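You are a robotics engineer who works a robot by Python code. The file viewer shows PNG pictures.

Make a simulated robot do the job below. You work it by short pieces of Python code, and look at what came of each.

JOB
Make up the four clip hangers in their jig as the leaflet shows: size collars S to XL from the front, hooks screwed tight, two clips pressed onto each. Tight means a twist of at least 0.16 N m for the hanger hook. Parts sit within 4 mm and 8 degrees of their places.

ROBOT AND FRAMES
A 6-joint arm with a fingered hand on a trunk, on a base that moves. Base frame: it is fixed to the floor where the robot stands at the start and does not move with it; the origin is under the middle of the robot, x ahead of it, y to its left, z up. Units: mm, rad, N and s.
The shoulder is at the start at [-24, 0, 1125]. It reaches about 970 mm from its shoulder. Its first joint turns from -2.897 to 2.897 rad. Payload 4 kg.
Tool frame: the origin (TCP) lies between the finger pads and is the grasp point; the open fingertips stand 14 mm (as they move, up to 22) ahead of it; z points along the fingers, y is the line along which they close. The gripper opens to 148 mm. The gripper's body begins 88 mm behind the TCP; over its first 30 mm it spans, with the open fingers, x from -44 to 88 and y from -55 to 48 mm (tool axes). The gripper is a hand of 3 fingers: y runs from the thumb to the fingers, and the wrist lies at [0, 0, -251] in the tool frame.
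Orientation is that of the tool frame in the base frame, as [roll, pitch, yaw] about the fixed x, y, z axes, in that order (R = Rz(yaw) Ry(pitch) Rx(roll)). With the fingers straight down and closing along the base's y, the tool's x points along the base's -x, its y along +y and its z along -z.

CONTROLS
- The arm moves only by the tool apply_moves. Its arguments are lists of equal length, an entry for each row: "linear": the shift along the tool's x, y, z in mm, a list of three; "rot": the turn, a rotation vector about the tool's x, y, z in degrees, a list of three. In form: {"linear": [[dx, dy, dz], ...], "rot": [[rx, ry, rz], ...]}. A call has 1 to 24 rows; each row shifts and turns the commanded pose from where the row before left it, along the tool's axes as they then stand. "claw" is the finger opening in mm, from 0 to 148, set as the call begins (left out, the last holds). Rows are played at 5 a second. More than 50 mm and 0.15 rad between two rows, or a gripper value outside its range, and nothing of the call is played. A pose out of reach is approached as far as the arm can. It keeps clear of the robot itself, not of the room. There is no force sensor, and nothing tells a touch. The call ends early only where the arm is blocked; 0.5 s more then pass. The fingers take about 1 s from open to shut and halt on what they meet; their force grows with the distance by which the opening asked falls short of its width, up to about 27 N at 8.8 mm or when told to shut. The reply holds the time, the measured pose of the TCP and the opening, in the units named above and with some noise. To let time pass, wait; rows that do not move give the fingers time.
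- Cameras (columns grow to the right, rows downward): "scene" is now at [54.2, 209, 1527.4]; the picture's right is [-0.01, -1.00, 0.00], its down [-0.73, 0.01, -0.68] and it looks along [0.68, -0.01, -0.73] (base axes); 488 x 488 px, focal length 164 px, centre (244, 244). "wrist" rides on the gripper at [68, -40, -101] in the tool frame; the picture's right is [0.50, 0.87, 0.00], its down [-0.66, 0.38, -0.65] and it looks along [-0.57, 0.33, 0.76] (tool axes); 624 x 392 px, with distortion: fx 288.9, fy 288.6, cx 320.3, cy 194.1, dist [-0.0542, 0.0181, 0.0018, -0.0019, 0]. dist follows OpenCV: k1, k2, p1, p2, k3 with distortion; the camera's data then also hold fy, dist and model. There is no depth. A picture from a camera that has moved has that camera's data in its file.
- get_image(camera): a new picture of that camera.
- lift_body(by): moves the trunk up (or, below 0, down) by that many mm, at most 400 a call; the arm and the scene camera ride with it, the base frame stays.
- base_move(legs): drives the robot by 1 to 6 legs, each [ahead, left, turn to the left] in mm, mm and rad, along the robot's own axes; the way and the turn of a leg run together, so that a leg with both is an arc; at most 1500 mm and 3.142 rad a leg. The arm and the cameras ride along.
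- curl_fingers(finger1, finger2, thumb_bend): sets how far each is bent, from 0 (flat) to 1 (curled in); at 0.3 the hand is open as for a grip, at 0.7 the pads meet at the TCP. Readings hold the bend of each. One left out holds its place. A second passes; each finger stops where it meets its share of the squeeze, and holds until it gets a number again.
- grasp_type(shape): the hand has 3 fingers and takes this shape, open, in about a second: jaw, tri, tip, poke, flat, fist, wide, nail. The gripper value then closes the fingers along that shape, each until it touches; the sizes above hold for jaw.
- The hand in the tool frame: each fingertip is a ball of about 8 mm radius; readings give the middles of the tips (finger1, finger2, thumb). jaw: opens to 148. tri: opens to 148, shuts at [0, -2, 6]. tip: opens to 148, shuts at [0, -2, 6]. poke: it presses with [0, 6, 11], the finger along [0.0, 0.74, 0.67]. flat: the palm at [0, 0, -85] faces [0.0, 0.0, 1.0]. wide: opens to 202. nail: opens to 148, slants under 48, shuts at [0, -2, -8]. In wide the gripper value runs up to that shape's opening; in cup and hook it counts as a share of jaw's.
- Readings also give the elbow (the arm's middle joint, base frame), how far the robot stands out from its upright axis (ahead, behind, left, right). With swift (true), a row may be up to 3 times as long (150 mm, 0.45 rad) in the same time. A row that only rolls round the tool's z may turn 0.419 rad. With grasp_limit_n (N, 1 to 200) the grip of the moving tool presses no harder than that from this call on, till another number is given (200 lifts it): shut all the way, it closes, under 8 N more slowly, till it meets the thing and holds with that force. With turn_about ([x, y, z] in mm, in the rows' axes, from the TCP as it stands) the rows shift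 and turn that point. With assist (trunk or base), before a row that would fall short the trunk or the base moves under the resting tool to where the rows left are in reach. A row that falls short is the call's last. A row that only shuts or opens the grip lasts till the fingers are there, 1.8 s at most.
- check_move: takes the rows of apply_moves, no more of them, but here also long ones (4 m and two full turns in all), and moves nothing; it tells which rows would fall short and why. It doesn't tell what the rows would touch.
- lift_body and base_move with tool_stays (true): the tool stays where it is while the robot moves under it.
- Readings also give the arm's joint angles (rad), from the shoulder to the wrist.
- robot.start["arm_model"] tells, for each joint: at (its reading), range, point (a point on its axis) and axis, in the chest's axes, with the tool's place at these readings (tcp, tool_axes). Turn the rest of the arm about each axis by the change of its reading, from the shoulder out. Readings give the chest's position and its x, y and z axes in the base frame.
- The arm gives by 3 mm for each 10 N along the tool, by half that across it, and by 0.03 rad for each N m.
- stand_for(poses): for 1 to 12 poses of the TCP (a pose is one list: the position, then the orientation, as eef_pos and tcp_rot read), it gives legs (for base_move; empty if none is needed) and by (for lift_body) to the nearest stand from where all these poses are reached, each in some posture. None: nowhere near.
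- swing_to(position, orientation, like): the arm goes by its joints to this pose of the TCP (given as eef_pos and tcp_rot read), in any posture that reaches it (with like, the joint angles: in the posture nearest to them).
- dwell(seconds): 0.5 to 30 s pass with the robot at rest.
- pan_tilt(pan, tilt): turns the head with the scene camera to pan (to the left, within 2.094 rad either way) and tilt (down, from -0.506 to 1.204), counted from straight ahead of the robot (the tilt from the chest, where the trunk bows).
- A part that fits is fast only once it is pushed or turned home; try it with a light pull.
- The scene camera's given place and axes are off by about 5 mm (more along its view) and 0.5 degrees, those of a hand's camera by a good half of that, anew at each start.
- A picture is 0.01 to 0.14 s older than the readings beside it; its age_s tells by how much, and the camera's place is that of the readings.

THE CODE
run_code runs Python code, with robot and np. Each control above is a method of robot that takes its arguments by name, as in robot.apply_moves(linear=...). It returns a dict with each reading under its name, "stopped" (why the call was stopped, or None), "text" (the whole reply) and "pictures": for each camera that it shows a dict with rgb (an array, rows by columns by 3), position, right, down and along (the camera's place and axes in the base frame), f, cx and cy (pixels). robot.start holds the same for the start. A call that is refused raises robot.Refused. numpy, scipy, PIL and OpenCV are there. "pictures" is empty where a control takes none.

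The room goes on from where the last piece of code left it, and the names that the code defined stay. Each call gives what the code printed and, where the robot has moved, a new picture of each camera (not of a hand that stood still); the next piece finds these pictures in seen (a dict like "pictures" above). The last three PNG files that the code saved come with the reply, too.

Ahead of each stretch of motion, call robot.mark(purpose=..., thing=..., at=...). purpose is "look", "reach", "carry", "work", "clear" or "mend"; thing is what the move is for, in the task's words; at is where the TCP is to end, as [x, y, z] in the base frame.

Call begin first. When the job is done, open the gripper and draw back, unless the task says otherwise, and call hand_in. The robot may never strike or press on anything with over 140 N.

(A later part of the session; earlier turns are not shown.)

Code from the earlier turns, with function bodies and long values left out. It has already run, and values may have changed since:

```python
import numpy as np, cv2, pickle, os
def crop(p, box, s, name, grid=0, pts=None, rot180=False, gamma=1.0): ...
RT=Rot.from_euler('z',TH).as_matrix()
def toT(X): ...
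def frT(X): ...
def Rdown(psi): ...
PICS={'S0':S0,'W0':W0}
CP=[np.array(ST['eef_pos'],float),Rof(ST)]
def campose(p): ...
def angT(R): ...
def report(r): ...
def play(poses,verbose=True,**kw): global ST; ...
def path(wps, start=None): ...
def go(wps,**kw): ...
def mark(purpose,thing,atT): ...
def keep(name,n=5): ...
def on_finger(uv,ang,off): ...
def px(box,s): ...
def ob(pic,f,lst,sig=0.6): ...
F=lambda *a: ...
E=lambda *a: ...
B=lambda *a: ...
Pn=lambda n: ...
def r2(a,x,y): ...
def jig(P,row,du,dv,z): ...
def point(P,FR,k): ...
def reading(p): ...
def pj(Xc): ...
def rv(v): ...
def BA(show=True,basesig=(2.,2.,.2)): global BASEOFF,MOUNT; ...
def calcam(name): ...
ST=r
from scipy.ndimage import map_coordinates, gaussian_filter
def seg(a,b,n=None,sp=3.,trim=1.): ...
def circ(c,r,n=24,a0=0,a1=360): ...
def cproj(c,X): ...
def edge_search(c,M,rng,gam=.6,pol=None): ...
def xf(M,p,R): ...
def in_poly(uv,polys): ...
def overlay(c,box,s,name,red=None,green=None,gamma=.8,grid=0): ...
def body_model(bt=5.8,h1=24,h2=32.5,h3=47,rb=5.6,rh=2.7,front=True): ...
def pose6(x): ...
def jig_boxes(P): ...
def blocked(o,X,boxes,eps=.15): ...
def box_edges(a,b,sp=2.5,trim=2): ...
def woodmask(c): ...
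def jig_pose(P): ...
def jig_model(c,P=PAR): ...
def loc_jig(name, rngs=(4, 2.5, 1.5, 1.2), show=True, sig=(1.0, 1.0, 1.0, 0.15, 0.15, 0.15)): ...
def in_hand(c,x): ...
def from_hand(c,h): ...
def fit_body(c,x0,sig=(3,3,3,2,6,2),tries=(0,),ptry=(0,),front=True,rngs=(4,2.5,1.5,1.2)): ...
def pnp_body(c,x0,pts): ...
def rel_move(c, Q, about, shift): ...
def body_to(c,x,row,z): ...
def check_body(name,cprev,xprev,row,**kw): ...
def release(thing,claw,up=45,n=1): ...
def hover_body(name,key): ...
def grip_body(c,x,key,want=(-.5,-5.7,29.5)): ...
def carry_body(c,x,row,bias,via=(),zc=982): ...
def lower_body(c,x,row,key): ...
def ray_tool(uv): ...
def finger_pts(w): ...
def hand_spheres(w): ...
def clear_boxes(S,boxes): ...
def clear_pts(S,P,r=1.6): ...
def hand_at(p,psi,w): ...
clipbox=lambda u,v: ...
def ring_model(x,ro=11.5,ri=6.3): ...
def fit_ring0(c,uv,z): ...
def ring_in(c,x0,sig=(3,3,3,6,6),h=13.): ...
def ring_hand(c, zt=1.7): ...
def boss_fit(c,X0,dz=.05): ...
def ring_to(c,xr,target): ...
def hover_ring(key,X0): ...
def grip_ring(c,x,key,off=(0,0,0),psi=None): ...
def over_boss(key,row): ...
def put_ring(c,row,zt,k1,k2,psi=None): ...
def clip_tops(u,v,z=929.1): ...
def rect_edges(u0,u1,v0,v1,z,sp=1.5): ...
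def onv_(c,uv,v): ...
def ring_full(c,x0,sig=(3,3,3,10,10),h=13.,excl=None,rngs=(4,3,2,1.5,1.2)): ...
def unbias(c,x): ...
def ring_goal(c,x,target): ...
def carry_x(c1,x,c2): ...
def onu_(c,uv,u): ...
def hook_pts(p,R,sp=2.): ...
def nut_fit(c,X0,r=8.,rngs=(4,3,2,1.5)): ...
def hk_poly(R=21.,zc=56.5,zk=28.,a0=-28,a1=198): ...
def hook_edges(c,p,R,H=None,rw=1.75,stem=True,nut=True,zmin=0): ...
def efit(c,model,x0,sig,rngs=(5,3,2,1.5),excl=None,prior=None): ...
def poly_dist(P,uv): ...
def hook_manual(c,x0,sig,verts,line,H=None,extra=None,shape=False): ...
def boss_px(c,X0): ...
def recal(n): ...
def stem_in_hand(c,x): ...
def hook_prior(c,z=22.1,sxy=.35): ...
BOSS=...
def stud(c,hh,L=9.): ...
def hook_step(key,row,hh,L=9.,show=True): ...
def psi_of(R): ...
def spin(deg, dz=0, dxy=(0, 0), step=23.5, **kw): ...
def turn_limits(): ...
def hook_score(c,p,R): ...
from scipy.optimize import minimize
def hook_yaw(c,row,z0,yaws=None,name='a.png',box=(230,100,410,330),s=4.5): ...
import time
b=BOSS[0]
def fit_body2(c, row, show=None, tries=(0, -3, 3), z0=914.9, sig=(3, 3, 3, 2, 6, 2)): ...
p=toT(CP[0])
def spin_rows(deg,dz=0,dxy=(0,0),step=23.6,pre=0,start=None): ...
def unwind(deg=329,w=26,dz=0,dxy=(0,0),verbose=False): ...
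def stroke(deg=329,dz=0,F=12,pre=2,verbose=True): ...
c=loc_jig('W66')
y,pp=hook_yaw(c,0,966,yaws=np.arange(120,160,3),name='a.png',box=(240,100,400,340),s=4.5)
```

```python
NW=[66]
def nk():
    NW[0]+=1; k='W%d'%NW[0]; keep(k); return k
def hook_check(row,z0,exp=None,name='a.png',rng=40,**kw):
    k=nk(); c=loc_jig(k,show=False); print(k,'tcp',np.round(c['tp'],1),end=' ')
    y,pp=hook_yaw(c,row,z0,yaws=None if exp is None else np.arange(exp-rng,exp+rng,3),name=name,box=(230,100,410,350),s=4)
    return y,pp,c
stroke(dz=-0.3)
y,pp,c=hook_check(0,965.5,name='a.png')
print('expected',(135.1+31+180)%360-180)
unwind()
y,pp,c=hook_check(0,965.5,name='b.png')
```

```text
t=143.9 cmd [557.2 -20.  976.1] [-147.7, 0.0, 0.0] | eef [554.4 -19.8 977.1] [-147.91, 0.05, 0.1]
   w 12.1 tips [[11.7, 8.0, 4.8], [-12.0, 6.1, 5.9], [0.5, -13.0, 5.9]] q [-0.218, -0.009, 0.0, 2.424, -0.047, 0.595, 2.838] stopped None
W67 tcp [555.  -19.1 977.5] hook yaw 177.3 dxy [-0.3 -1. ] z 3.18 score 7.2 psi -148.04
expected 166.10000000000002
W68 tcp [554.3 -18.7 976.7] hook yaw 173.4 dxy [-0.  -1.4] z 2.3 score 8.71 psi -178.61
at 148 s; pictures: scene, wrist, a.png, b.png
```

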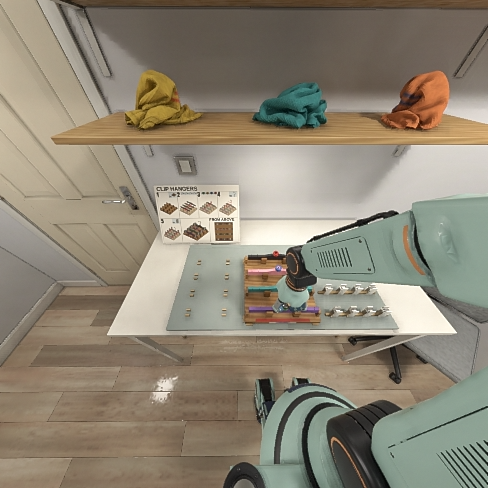

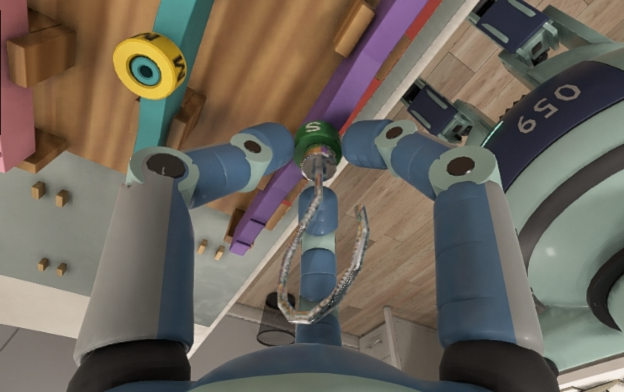

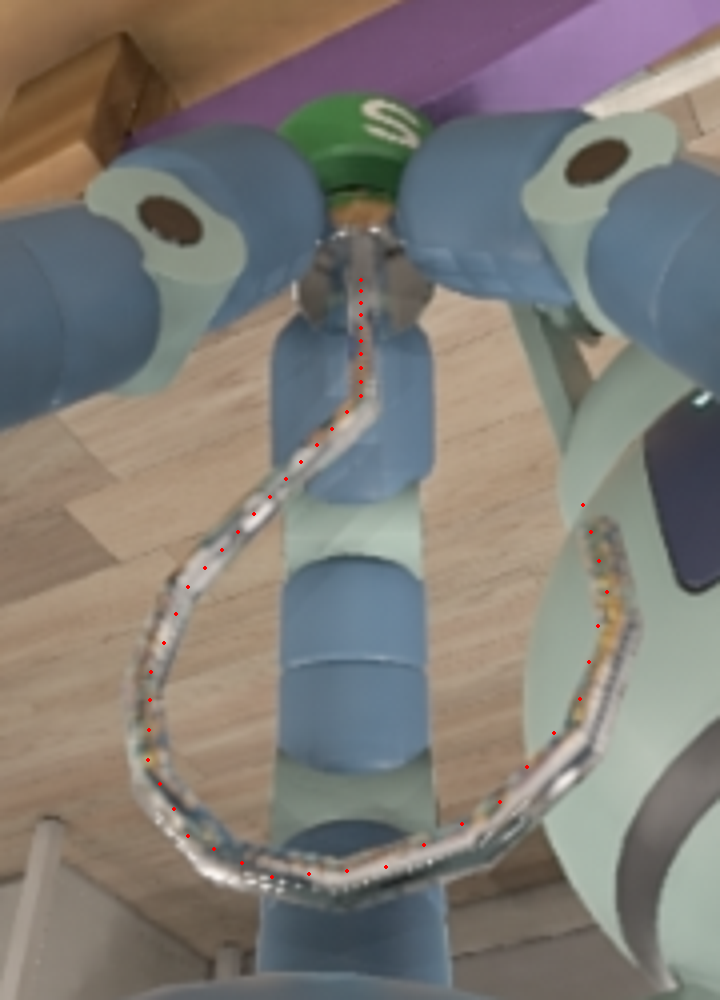

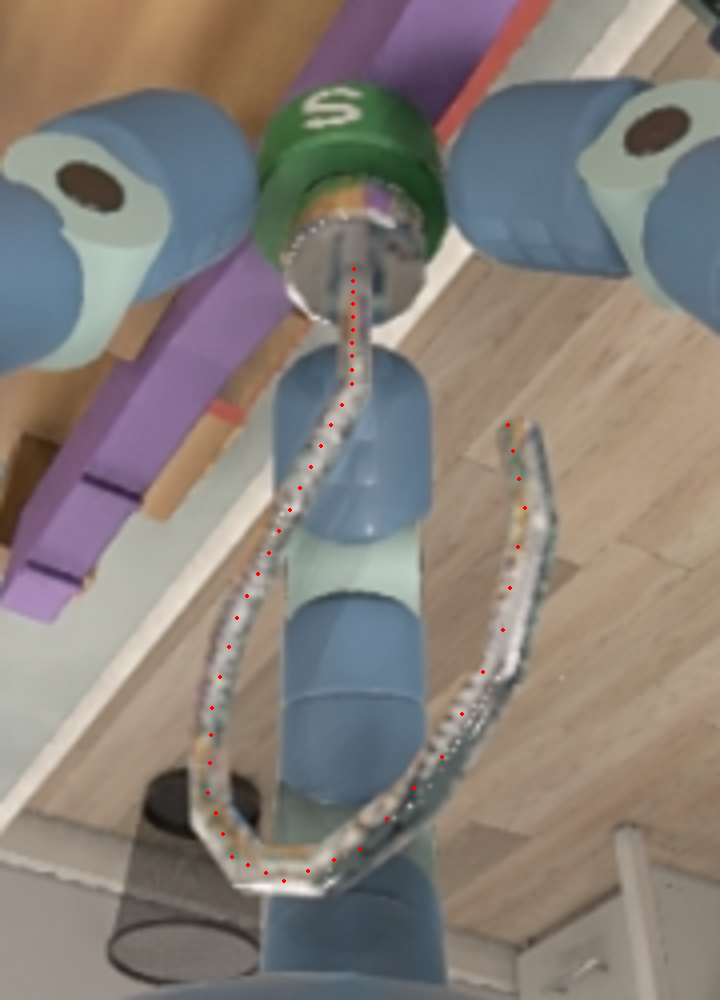

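```python
stroke(dz=-0.2)
unwind()
y,pp,c=hook_check(0,964.6,name='a.png')
if abs((y-(173.4+36)+180)%360-180)<20:
    stroke(dz=-0.2)
    unwind()
    y,pp,c=hook_check(0,963.9,name='b.png')
```

```text
t=152.7 cmd [557.2 -20.  975.9] [-147.7, 0.0, 0.0] | eef [554.8 -18.9 977.2] [-147.85, -0.01, 0.19]
   w 14.3 tips [[12.9, 7.0, 5.2], [-11.0, 6.3, 4.9], [-0.5, -13.1, 5.4]] q [-0.218, -0.009, 0.0, 2.426, -0.045, 0.595, 2.836] stopped None
W69 tcp [554.6 -19.4 976.3] hook yaw -151.7 dxy [-1.  -0.6] z 0.72 score 9.93 psi -178.98
t=161.4 cmd [557.2 -20.  975.7] [-147.7, 0.0, 0.0] | eef [555.1 -19.4 977. ] [-147.74, -0.03, 0.12]
   w 12.3 tips [[12.2, 7.8, 4.6], [-12.8, 6.5, 5.2], [-0.1, -10.8, 5.1]] q [-0.22, -0.009, 0.0, 2.426, -0.049, 0.595, 2.84] stopped None
W70 tcp [555.  -18.8 976.8] hook yaw -122.1 dxy [ 0.2 -0. ] z 1.34 score 6.45 psi -178.84
at 165 s; pictures: scene, wrist, a.png, b.png
```

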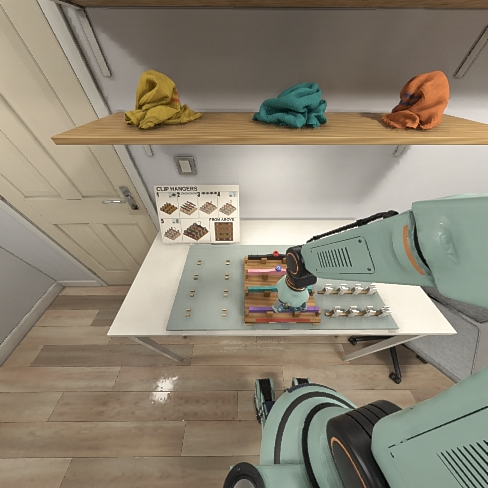

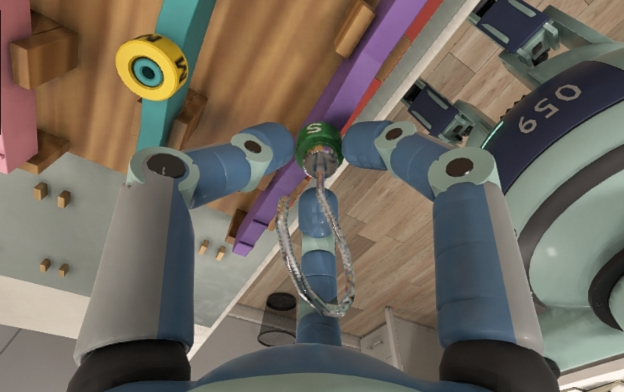

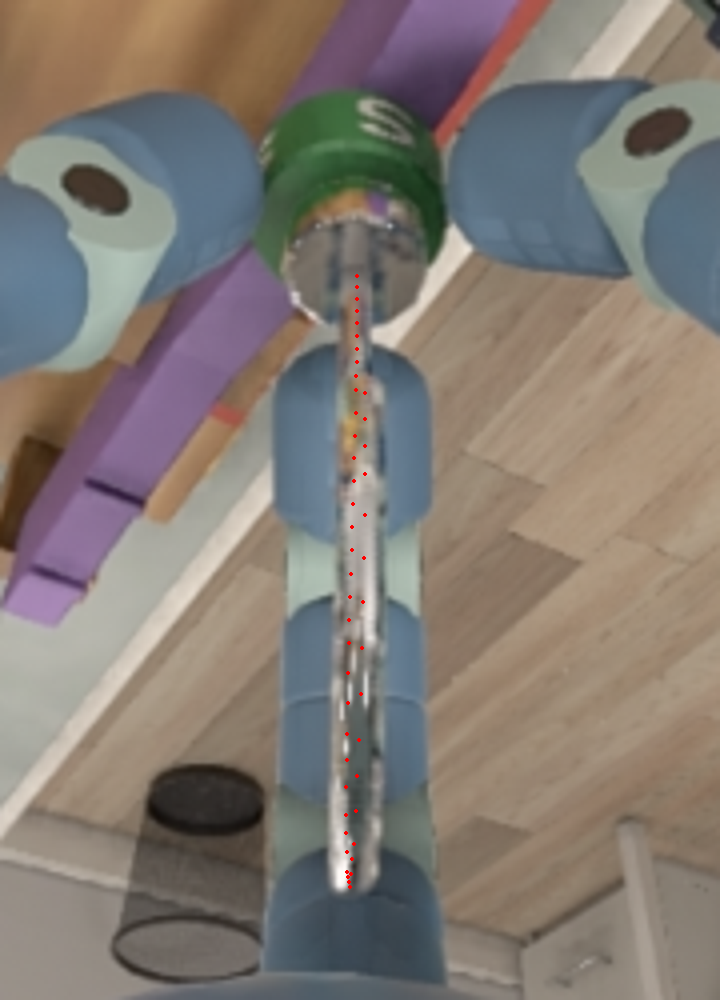

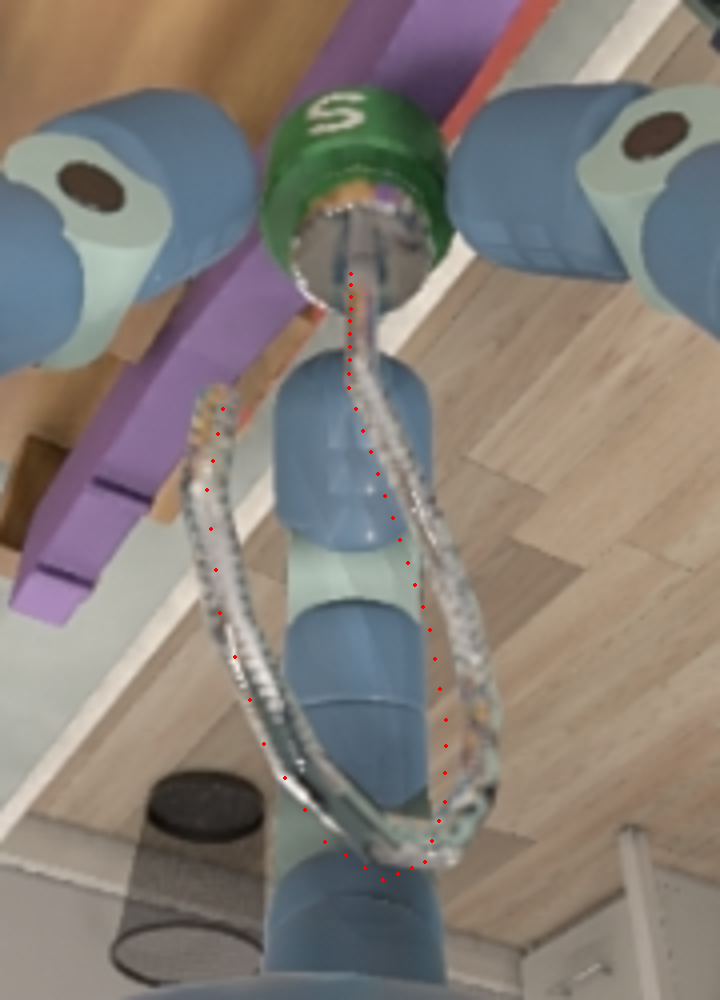

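```python
def hook_score2(c,p,R):
    if 'GM' not in c: hook_score(c,p,R)
    M=hook_edges(c,p,R,stem=False,nut=False,rw=1.65,zmin=12)
    C=xf(circ([0,0,7.5],8.3,40),p,R); M=np.vstack([M[:,:6],C,C])
    uv=cproj(c,M[:,:3]); t=cproj(c,M[:,:3]+.1*M[:,3:])-uv; t/=np.linalg.norm(t,axis=1)[:,None]
    s=0
    for gy,gx in c['GM']:
        a=map_coordinates(gx,[uv[:,1],uv[:,0]],order=1); b=map_coordinates(gy,[uv[:,1],uv[:,0]],order=1)
        s=s+(a*t[:,1]-b*t[:,0])**2-(a*t[:,0]+b*t[:,1])**2
    return np.mean(np.minimum(np.sqrt(np.maximum(s,0)),12))
def hook_fit(c,row,z0,yaws=None,name='a.png',box=(230,100,410,350),s=4,ncand=8):
    # hook on a body that may tilt in its forks about the slot floor
    yaws=np.arange(-180,180,4) if yaws is None else yaws; b=BOSS[row]
    def pose(x):
        Q=rv([0,x[4],0]); return np.r_[b[0]+x[1],b[1]+x[2],915]+Q@[0,0,z0-915+x[3]],Q@rv([0,0,x[0]])
    cand=sorted([(hook_score2(c,*pose([y,du,dv,dz,0])),y,du,dv,dz) for y in yaws for du in(-1.2,0,1.2) for dv in(-1.5,0,1.5) for dz in(-1,.5)],reverse=True)[:ncand]
    best=None
    for sc,y,du,dv,dz in cand:
        f=lambda x:-hook_score2(c,*pose(x))+.04*(x[1]**2+x[2]**2)+.03*x[3]**2+.03*x[4]**2
        x0=np.array([y,du,dv,dz,0.]); r=minimize(f,x0,method='Nelder-Mead',options=dict(initial_simplex=np.vstack([x0,x0+np.diag([2,.5,.5,.5,.5])]),xatol=.05,fatol=.005))
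        if best is None or r.fun<best.fun: best=r
    x=best.x; p,R=pose(x)
    print('hook yaw',round(x[0],1),'nut',np.round(p[:2],1),'z',round(p[2]-963,2),'tilt',round(x[4],1),'score',round(-best.fun,2),'psi',psi_of(RT@c['tR']))
    if name: overlay(c,box,s,name,cproj(c,np.vstack([hook_pts(p,R,sp=2),xf(circ([0,0,7.5],8.3,30),p,R)[:,:3]])))
    return x[0],p
t0=time.time()
for k,z,y in [('W62',966.5,105),('W66',966,135),('W68',965.3,173),('W69',964.5,-151),('W70',963.7,-118)]:
    print(k,end=' '); hook_fit(calcam(k),0,z,np.arange(y-12,y+13,4),name='a.png' if k=='W70' else None)
print(time.time()-t0)
crop(calcam('W70'),(285,105,360,195),12,'b.png',gamma=.8)
```

```text
W62 hook yaw 105.9 nut [554.3 -19.2] z 2.87 tilt 0.0 score 8.57 psi -178.84
W66 hook yaw 135.3 nut [554.5 -19.2] z 3.35 tilt -0.3 score 8.53 psi -178.77
W68 hook yaw 171.2 nut [555.4 -20.9] z 2.68 tilt 0.0 score 9.05 psi -178.61
W69 hook yaw -148.6 nut [554.2 -20.4] z 0.29 tilt 0.2 score 9.62 psi -178.98
W70 hook yaw -116.3 nut [554.2 -20.8] z -0.48 tilt 0.5 score 8.25 psi -178.84
2.8252317905426025
at 165 s; pictures: a.png, b.png
```

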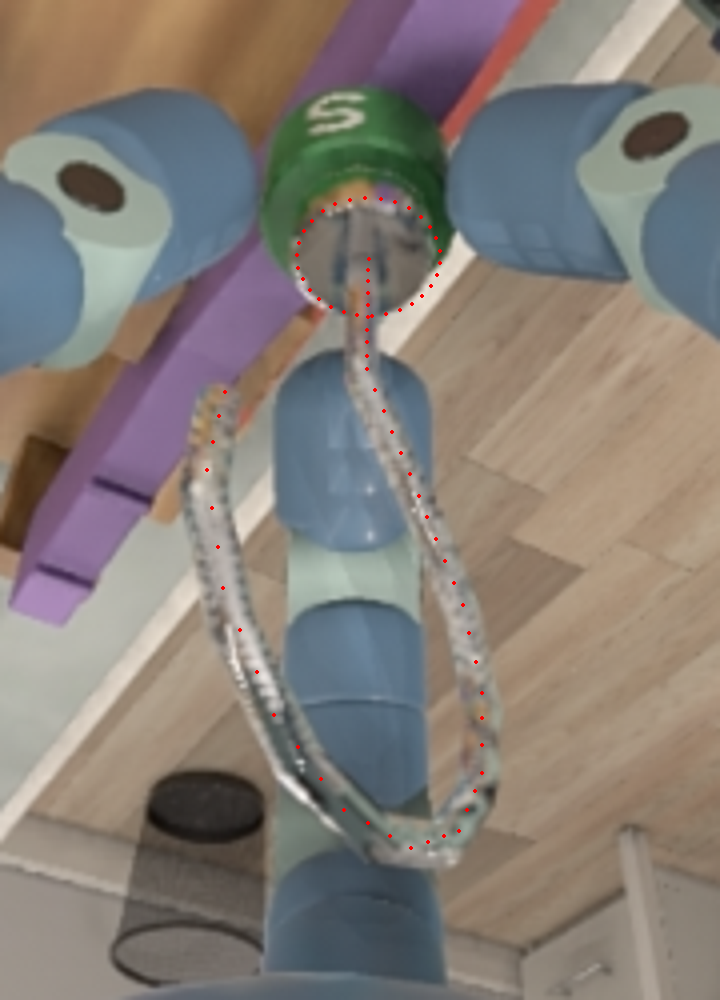

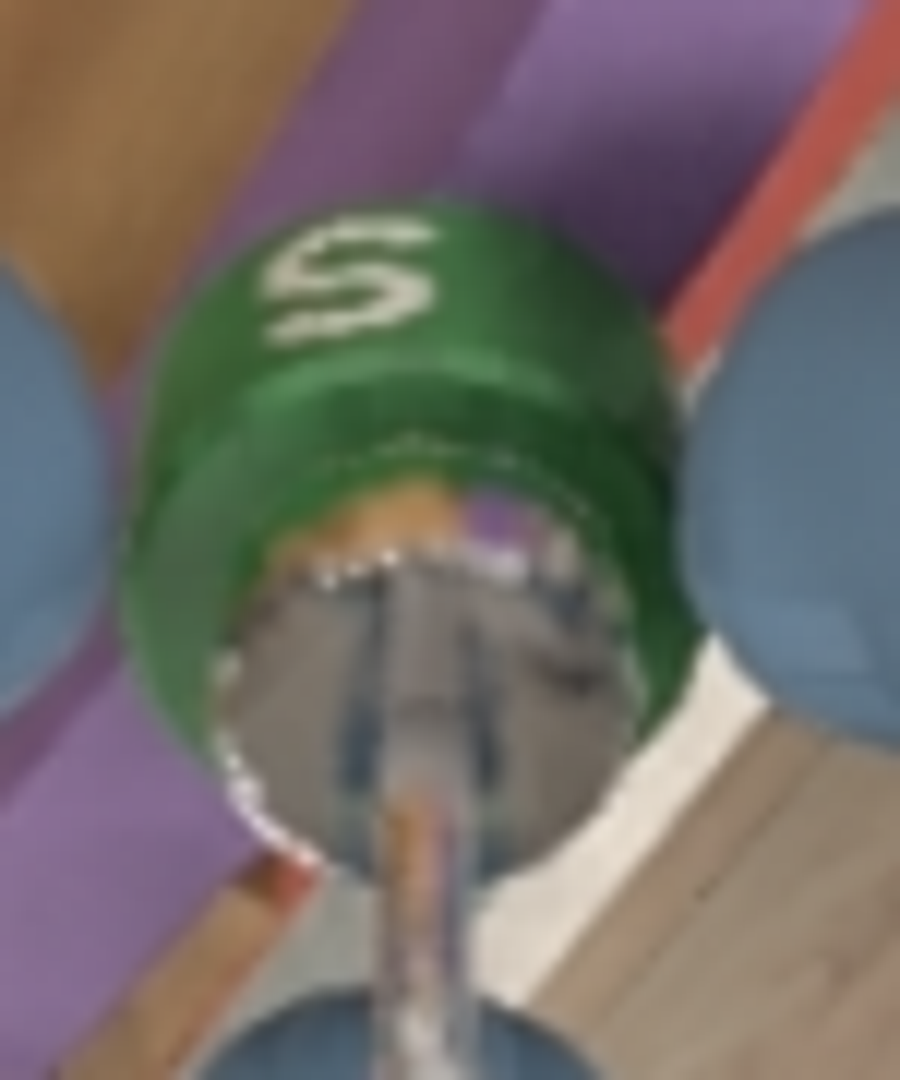

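```python
def hook_check(row,z0,exp=None,name='a.png',rng=40,**kw):
    k=nk(); c=loc_jig(k,show=False); print(k,'tcp',np.round(c['tp'],1),end=' ')
    y,pp=hook_fit(c,row,z0,yaws=None if exp is None else np.arange(exp-rng,exp+rng,4),name=name)
    return y,pp,c
p=toT(CP[0])
play([(CP[0]+frT([0,-0.4,-0.9]),CP[1].copy())],verbose=False,claw=22)
stroke(dz=-0.2)
y,pp,c=hook_check(0,963.,name='a.png')
print('expected if free',-116.3+35)
```

```text
t=170.5 cmd [557.2 -20.4 974.6] [-147.7, 0.0, 0.0] | eef [558.6 -19.8 977.8] [-148.08, 0.38, 0.1]
   w 11.4 tips [[9.1, 1.9, 2.5], [-10.9, -4.1, 2.8], [0.2, -6.8, 2.0]] q [-0.216, -0.01, 0.0, 2.423, -0.051, 0.592, 2.841] stopped None
W71 tcp [559.  -20.3 978.1] hook yaw 80.3 nut [557.5 -18.4] z -1.0 tilt 0.8 score 4.1 psi -148.1
expected if free -81.3
at 170 s; pictures: scene, wrist, a.png
```

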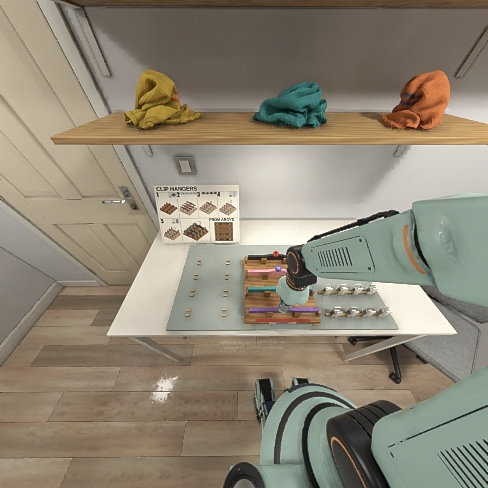

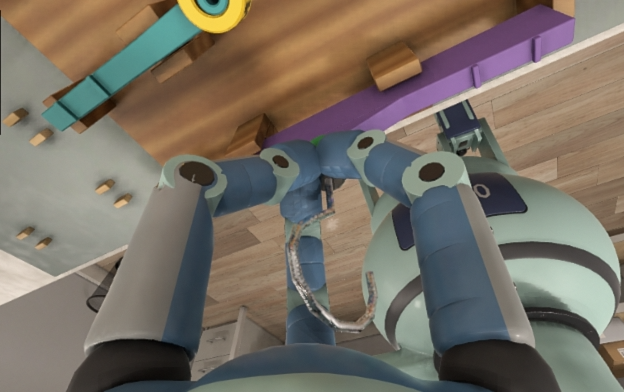

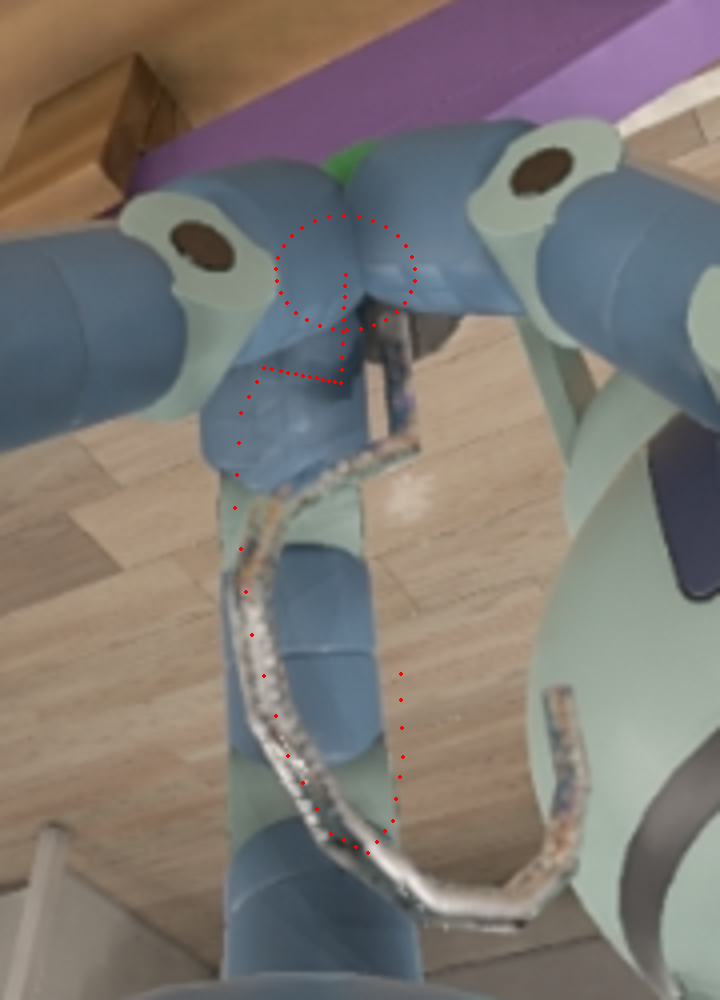

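```python
play([(CP[0]+frT([0,0,2.]),CP[1].copy()),(CP[0]+frT([0,0,4.]),CP[1].copy())],claw=38)
y,pp,c=hook_check(0,963.,name='a.png')
fit_body2(c,0,'b.png')
```

```text
t=171.4 cmd [557.2 -20.4 978.6] [-147.7, 0.0, 0.0] | eef [554.8 -20.5 980.3] [-147.97, 0.03, 0.02]
   w 38.1 tips [[24.0, 14.1, 6.0], [-23.7, 14.9, 5.5], [0.0, -27.0, 5.7]] q [-0.218, -0.017, 0.0, 2.423, -0.051, 0.606, 2.84] stopped None
W72 tcp [555.3 -19.8 981. ] hook yaw 108.7 nut [555.9 -20.9] z 0.39 tilt 0.0 score 8.49 psi -147.99
body [555.22, -18.52, 916.57, 0.54, -0.66, -0.74] [0.26, 0.1, 0.57, 0.31, 0.14, 0.16] score 99 boss top [554.7 -19.  964.7]
at 172 s; pictures: scene, wrist, a.png, b.png
```

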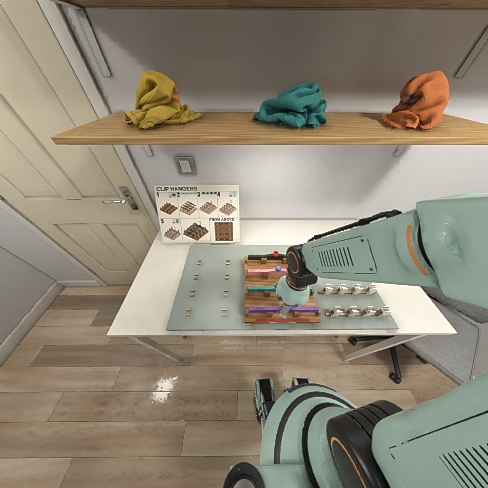

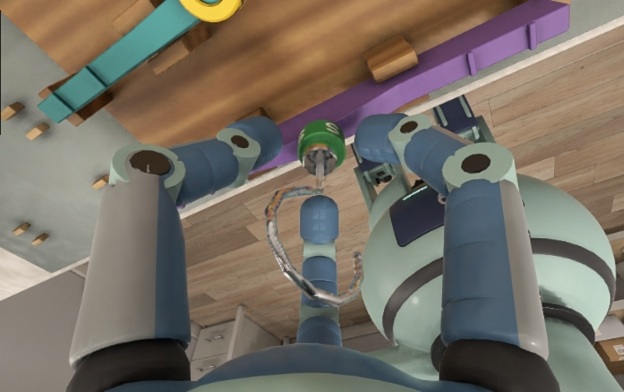

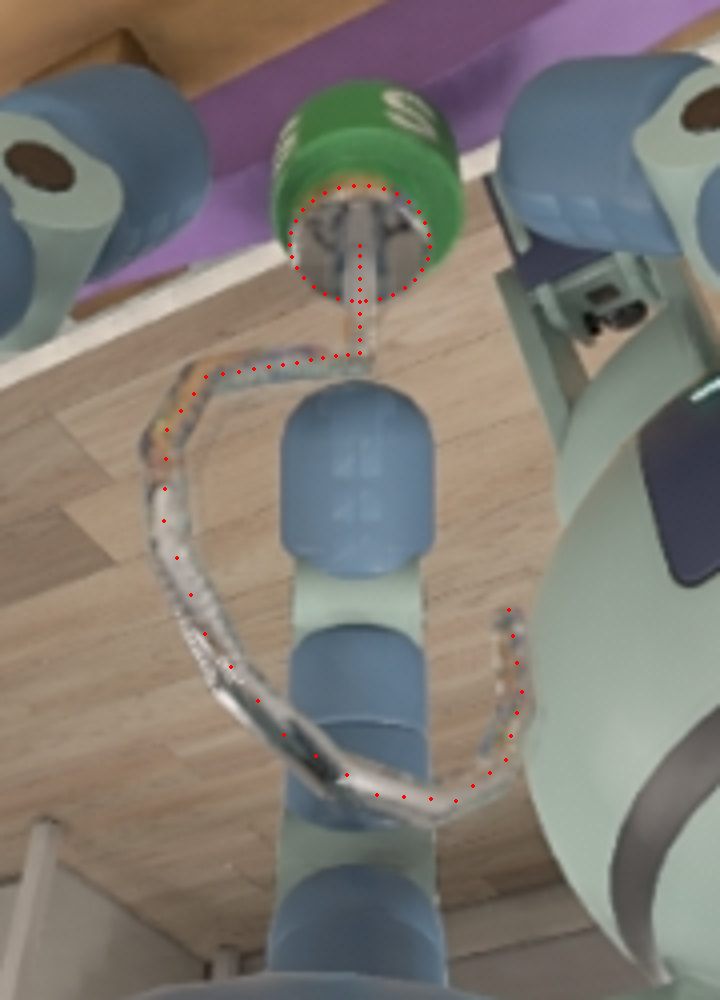

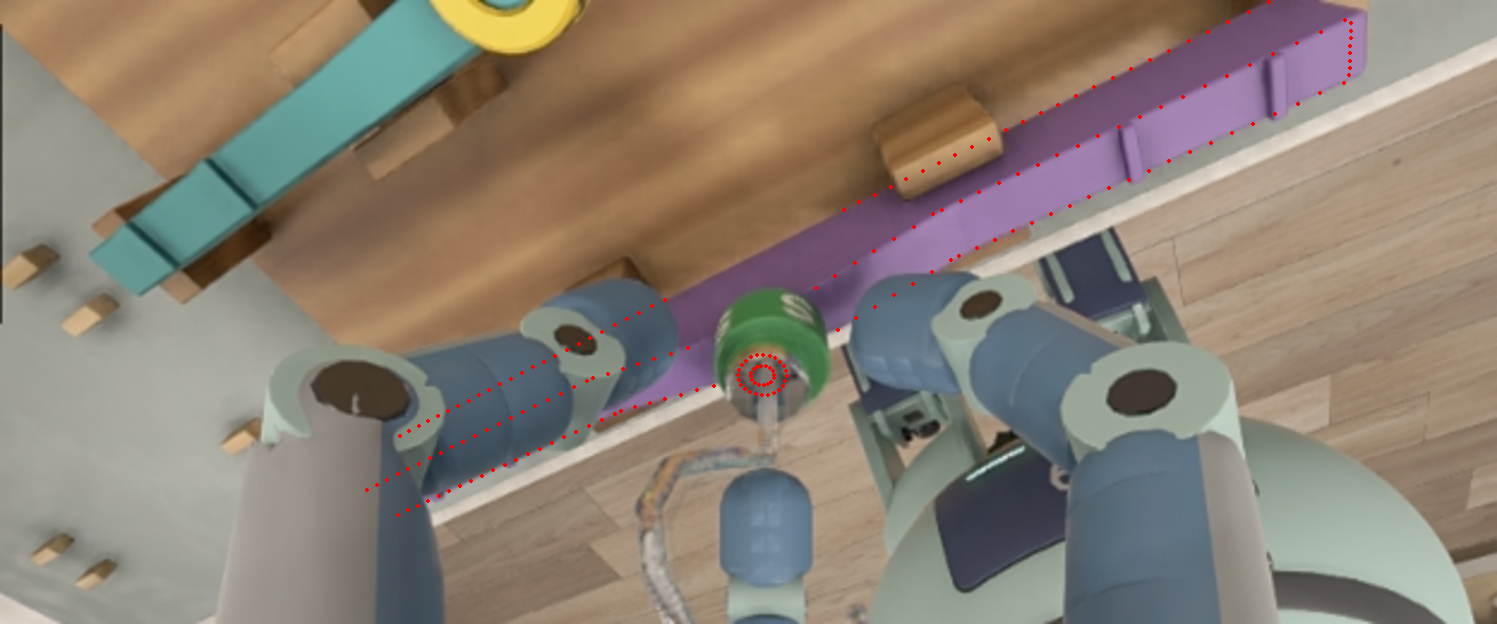

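```python
def dirv(a): return np.array([np.cos(np.radians(a)),np.sin(np.radians(a)),0.])
def span_pose(axis,psi,z=1025.,off=13.4):
    # thumb and the finger at psi-60 lie either side of the hook axis; the idle finger points to psi+60
    return np.r_[axis[0],axis[1],z]+off*dirv(psi+60)
def hook_clear(wps,w,nut,yaw,sub=4):
    Pk=hook_pts(np.array(nut,float),rv([0,0,yaw]),1.); out=[]
    for (p0,a0),(p1,a1) in zip(wps[:-1],wps[1:]):
        m=99
        for t in np.linspace(0,1,sub+1):
            H=hand_at(p0+(p1-p0)*t,a0+(a1-a0)*t,w)
            m=min(m,(np.linalg.norm(H[:,None,:3]-Pk[None],axis=2)-H[:,3:4]-1.7).min())
        out.append(round(m,1))
    return out
ax=np.array([555.2,-20.2]); yh=108.7
for d in (0,5,10,15): print(d,hook_clear([(span_pose(ax,yh-35.2+d),yh-35.2+d)]*2,38,[*ax,963],yh))
def to_span(ax,yh,psi0,z0,psi1):
    n=int(np.ceil((psi1-psi0)/23.6)); W=[]
    for k in range(n+1): W.append((np.r_[ax,z0+(992-z0)*k/n],psi0+(psi1-psi0)*k/n))
    e=span_pose(ax,psi1)
    W.append((np.r_[e[:2],1000.],psi1)); W.append((e,psi1))
    return W
W=to_span(ax,yh,-147.7,981,yh-35.2+14)
print(hook_clear(W,38,[*ax,963],yh))
```

```text
0 [np.float64(-1.0)]
5 [np.float64(0.8)]
10 [np.float64(2.7)]
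15 [np.float64(4.4)]
[np.float64(16.3), np.float64(14.7), np.float64(14.7), np.float64(15.3), np.float64(14.3), np.float64(14.7), np.float64(13.2), np.float64(13.2), np.float64(12.4), np.float64(11.0), np.float64(7.2), np.float64(3.9)]
at 172 s; pictures: none, as the robot has not moved
```

```python
OFF=np.array([2.3,-0.8,-0.8])
def playW(W,off,**kw): return play([(frT(p+off),Rdown(a)) for p,a in W],**kw)
mark('work','twist the hook of the S hanger tight by its loop',W[-1][0])
playW(W[1:],OFF,claw=38,grasp_limit_n=6)
y,pp,c=hook_check(0,963.,exp=108,rng=12,name=None)
print('wanted',W[-1][0])
overlay(c,(200,60,440,300),4,'a.png',cproj(c,hook_pts(pp,rv([0,0,y]))))
```

```text
Traceback (most recent call last):
  File "code105", line 5, in <module>
    playW(W[1:],OFF,claw=38,grasp_limit_n=6)
    ~~~~~^^^^^^^^^^^^^^^^^^^^^^^^^^^^^^^^^^^
  File "code105", line 3, in playW
    def playW(W,off,**kw): return play([(frT(p+off),Rdown(a)) for p,a in W],**kw)
                                  ~~~~^^^^^^^^^^^^^^^^^^^^^^^^^^^^^^^^^^^^^^^^^^^
  File "code12", line 23, in play
    r=robot.apply_moves(linear=L,rot=A,**kw); ST=r
Refused: row 1 steps farther than a row can; nothing moved
at 172 s; pictures: scene, wrist
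```

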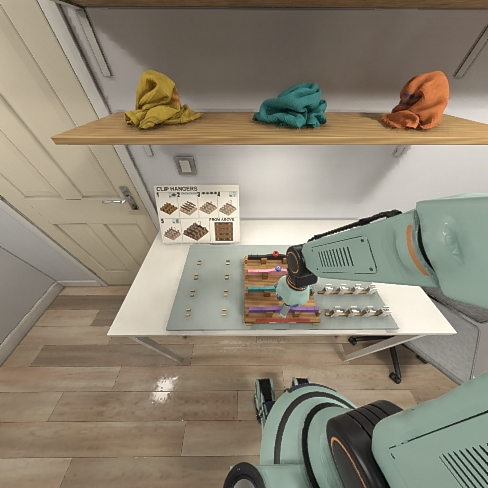

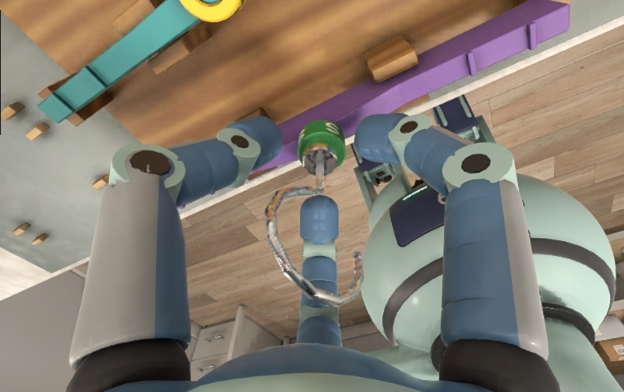

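```python
def psi_cmd(): 
    y=RT.T@CP[1][:,1] if False else toT(CP[1][:,1]); return np.degrees(np.arctan2(y[1],y[0]))
print(psi_cmd())
psi1=yh-35.2+14
rows=spin_rows(-(psi1-psi_cmd()),dz=3.5)
e=span_pose(ax,psi1)
rows+=[(frT(np.r_[e[:2],998.]+OFF),Rdown(psi1)),(frT(e+OFF),Rdown(psi1))]
print(hook_clear([(np.r_[ax,984.],psi1),(np.r_[e[:2],998.],psi1),(e,psi1)],38,[*ax,963],yh))
play(rows,claw=38,grasp_limit_n=6)
y,pp,c=hook_check(0,963.,exp=108,rng=12,name=None)
print('wanted',e)
overlay(c,(200,60,440,300),4,'a.png',cproj(c,hook_pts(pp,rv([0,0,y]))))
```

```text
-147.7
[np.float64(8.1), np.float64(3.9)]
t=174.4 cmd [ 546.2  -13.8 1024.2] [87.5, 0.0, 0.0] | eef [ 543.3  -13.4 1026.5] [87.47, 0.24, 0.14]
   w 38.3 tips [[24.0, 14.1, 6.0], [-23.7, 14.9, 5.5], [0.0, -27.0, 5.7]] q [-0.253, -0.148, 0.0, 2.395, -0.045, 0.761, -1.243] stopped None
W73 tcp [ 544.   -14.2 1026.8] hook yaw 107.6 nut [556.  -21.1] z 0.33 tilt 0.5 score 10.2 psi 87.59
wanted [ 543.9  -13.  1025. ]
at 174 s; pictures: scene, wrist, a.png
```

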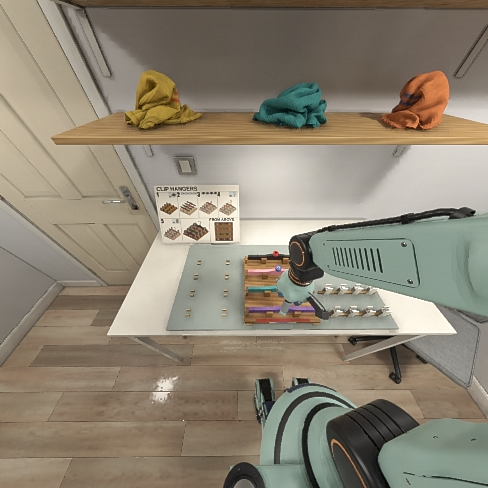

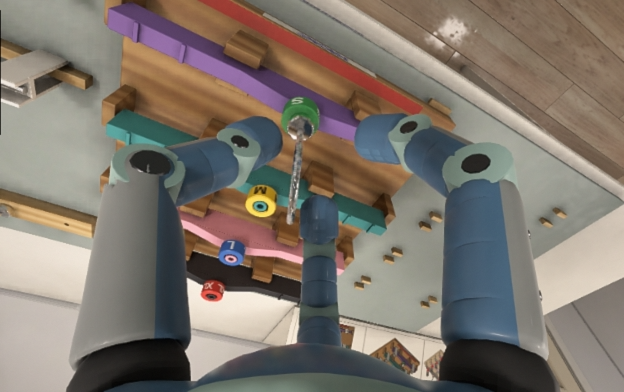

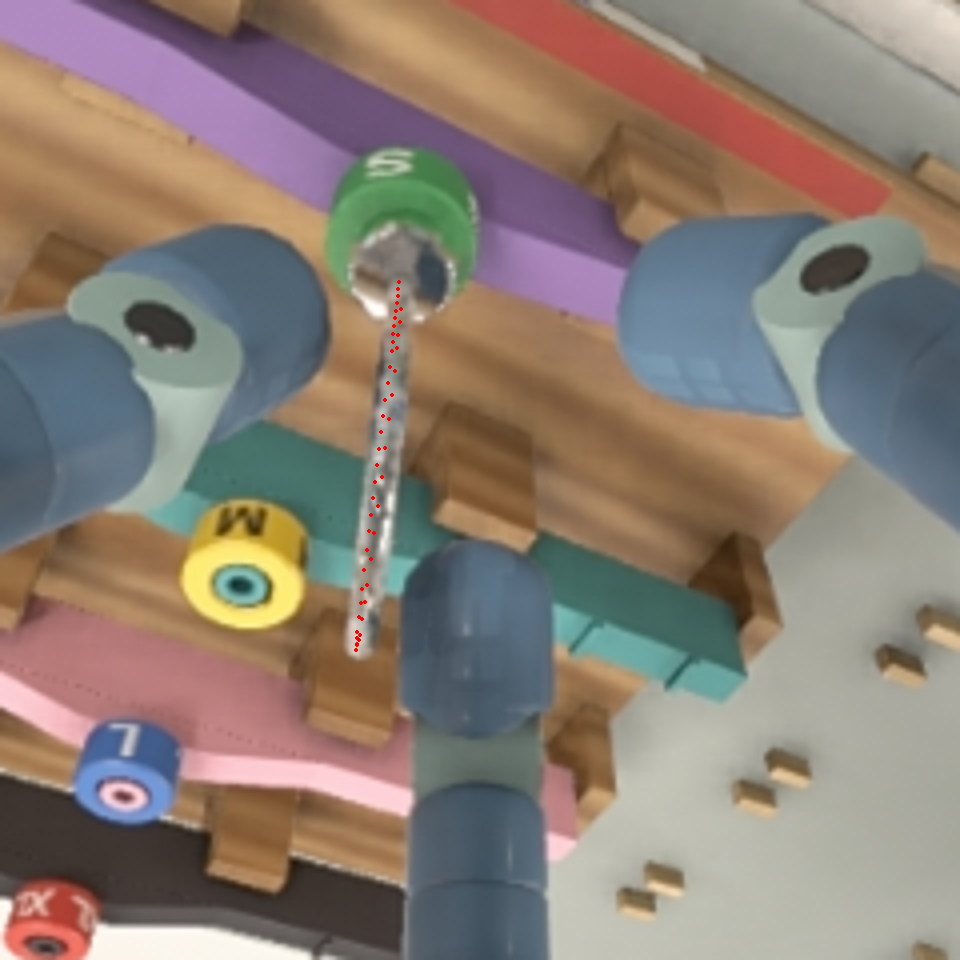

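```python
ax=np.array([555.8,-20.7]); OFF=np.array([2.4,-0.2,-2.0])
def span_turn(psi1,step=7.5,verbose=True,**kw):
    a0=psi_cmd(); n=max(1,int(np.ceil(abs(psi1-a0)/step)))
    return play([(frT(span_pose(ax,a)+OFF),Rdown(a)) for a in np.linspace(a0,psi1,n+1)[1:]],verbose=verbose,**kw)
def span_check(row,exp,rng=24,name='a.png'):
    y,pp,c=hook_check(row,963.,exp=exp,rng=rng,name=None)
    ps=psi_of(RT@c['tR']); print('   lag of hand',round(ps-psi_cmd(),2),'wind-up',round((y-35.2-ps+180)%360-180,1),'tcp-wanted',np.round(c['tp']-span_pose(ax,psi_cmd()),1))
    overlay(c,(200,60,440,300),4,name,cproj(c,hook_pts(pp,rv([0,0,y]))))
    return y,pp,c
span_turn(60)
y,pp,c=span_check(0,100)
```

```text
t=175.6 cmd [ 551.5   -9.3 1023. ] [60.0, 0.0, 0.0] | eef [ 548.6   -9.1 1025.6] [59.9, 0.26, -0.12]
   w 39.1 tips [[24.0, 14.1, 6.0], [-22.0, 15.0, 5.7], [0.3, -28.8, 6.3]] q [-0.269, -0.126, 0.0, 2.379, -0.054, 0.761, -0.74] stopped None
W74 tcp [ 549.8   -8.5 1024.9] hook yaw 104.5 nut [554.1 -19.9] z 0.96 tilt 0.3 score 9.24 psi 59.87
   lag of hand -0.13 wind-up 9.4 tcp-wanted [ 0.7  0.6 -0.1]
at 176 s; pictures: scene, wrist, a.png
```

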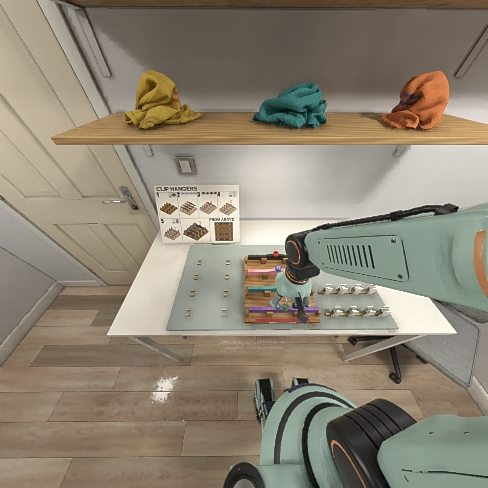

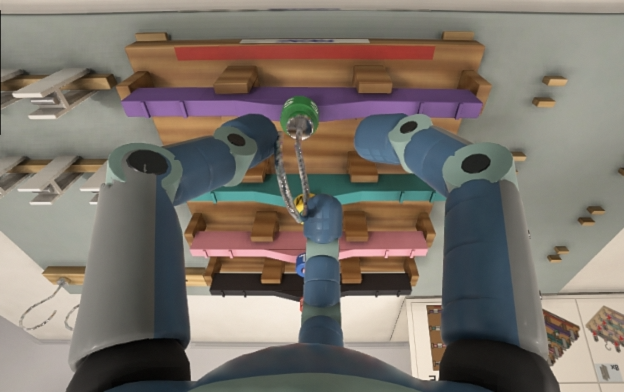

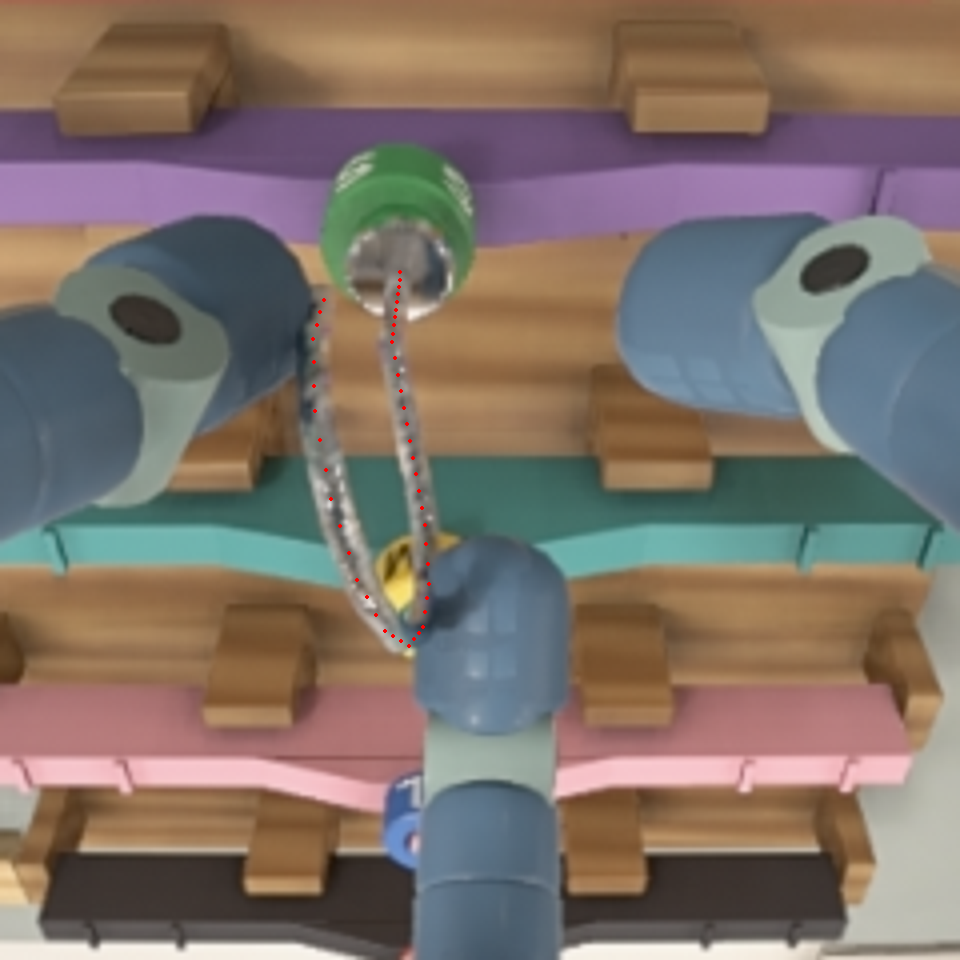

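```python
fit_body2(c,0); print(ST['bend'])
span_turn(51,step=4.6)
y,pp,c=span_check(0,100); fit_body2(c,0); print(ST['bend'])
```

```text
body [555.33, -19.89, 916.13, -0.2, 0.29, -0.82] [0.26, 0.25, 0.68, 0.23, 0.16, 0.1] score 149 boss top [555.6 -19.7 964.2]
[0.6, 0.6, 0.59]
t=176.5 cmd [ 553.4   -8.4 1023. ] [51.0, 0.0, 0.0] | eef [ 551.3   -7.1 1024.5] [51.19, 0.09, -0.26]
   w 38.4 tips [[24.0, 14.1, 6.0], [-22.9, 14.9, 6.5], [0.4, -28.5, 6.4]] q [-0.271, -0.12, 0.0, 2.372, -0.056, 0.763, -0.583] stopped None
W75 tcp [ 551.6   -7.5 1025. ] hook yaw 94.3 nut [554.9 -19.6] z -0.17 tilt -0.9 score 9.6 psi 51.19
   lag of hand 0.19 wind-up 7.9 tcp-wanted [ 0.6  0.7 -0. ]
body [555.04, -18.94, 916.66, -0.37, 0.46, -0.87] [0.23, 0.27, 0.63, 0.2, 0.17, 0.09] score 148 boss top [555.4 -18.6 964.8]
[0.6, 0.6, 0.6]
at 176 s; pictures: scene, wrist, a.png
```

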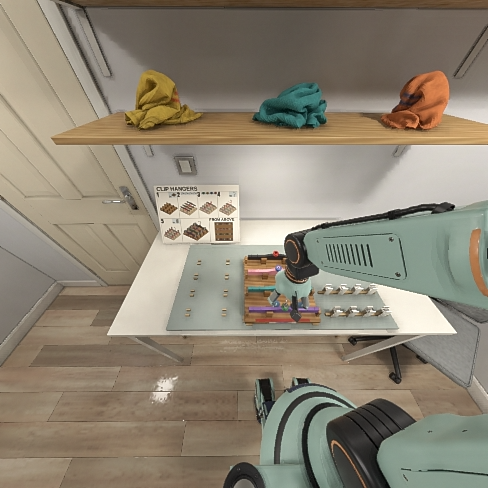

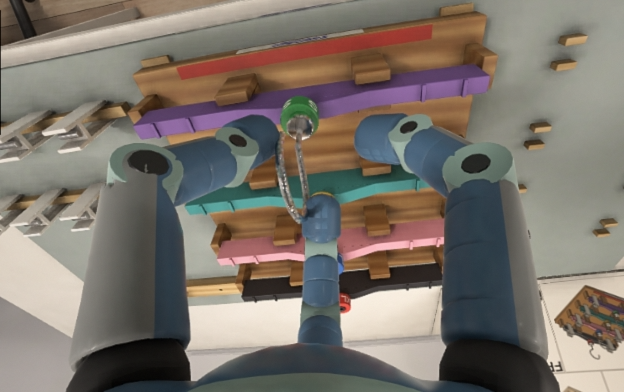

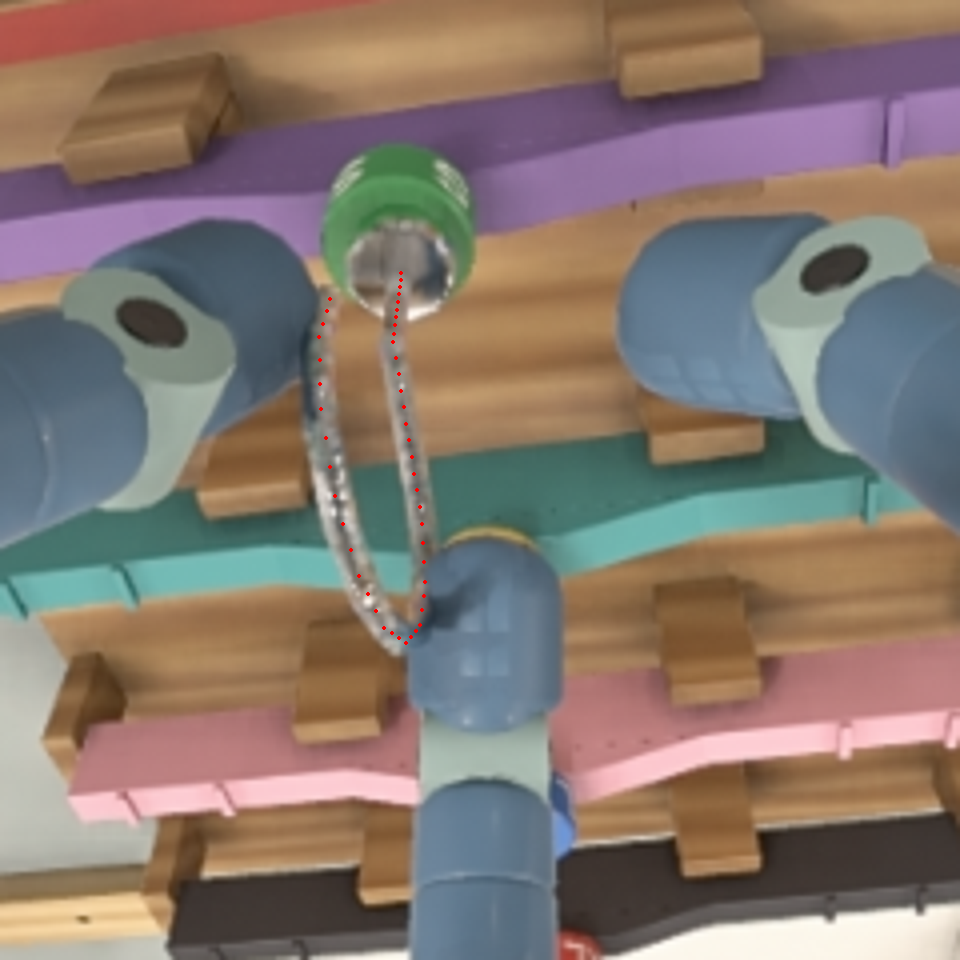

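```python
import cv2
def shift_of(a,b,box,rng=14):
    A=np.asarray(PICS[a]['rgb'],np.float32); B=np.asarray(PICS[b]['rgb'],np.float32); x0,y0,x1,y1=box
    r=cv2.matchTemplate(B[y0-rng:y1+rng,x0-rng:x1+rng],A[y0:y1,x0:x1],cv2.TM_CCOEFF_NORMED); j,i=np.unravel_index(r.argmax(),r.shape)
    f=lambda m,c_,p:0.5*(m-p)/(m-2*c_+p)
    dx=i-rng+(f(r[j,i-1],r[j,i],r[j,i+1]) if 0<i<2*rng else 0); dy=j-rng+(f(r[j-1,i],r[j,i],r[j+1,i]) if 0<j<2*rng else 0)
    return np.round([dx,dy],2),round(float(r.max()),2)
def bendpx(k,ref='W73'): 
    print('   px shift thumb',*shift_of(ref,k,(226,131,256,156)),' finger',*shift_of(ref,k,(306,232,334,268)),' idle',*shift_of(ref,k,(394,118,424,140)))
bendpx('W74'); bendpx('W75')
span_turn(21)
y,pp,c=span_check(0,70); bendpx('W%d'%NW[0])
```

```text
px shift thumb [-3.4 -1.1] 0.9  finger [ 2.7 -0.1] 0.77  idle [-0.  0.] 0.97
   px shift thumb [-2.  -0.5] 0.9  finger [ 1.4 -0.6] 0.79  idle [-0. -0.] 0.97
t=177.8 cmd [ 560.3   -7.7 1023. ] [21.0, 0.0, 0.0] | eef [ 557.6   -7.3 1025.1] [21.46, -0.13, 0.07]
   w 41.0 tips [[24.0, 14.1, 6.0], [-22.7, 16.0, 4.7], [-0.3, -30.2, 6.0]] q [-0.264, -0.101, 0.0, 2.349, -0.047, 0.77, -0.079] stopped None
W76 tcp [ 558.5   -7.6 1024.5] hook yaw 70.9 nut [554.4 -19. ] z 0.29 tilt 0.3 score 10.12 psi 21.53
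   lag of hand 0.53 wind-up 14.2 tcp-wanted [ 0.6 -0.1 -0.5]
   px shift thumb [-5.6 -1.9] 0.91  finger [3.1 0.7] 0.79  idle [-0.2 -0. ] 0.94
at 178 s; pictures: scene, wrist, a.png
```

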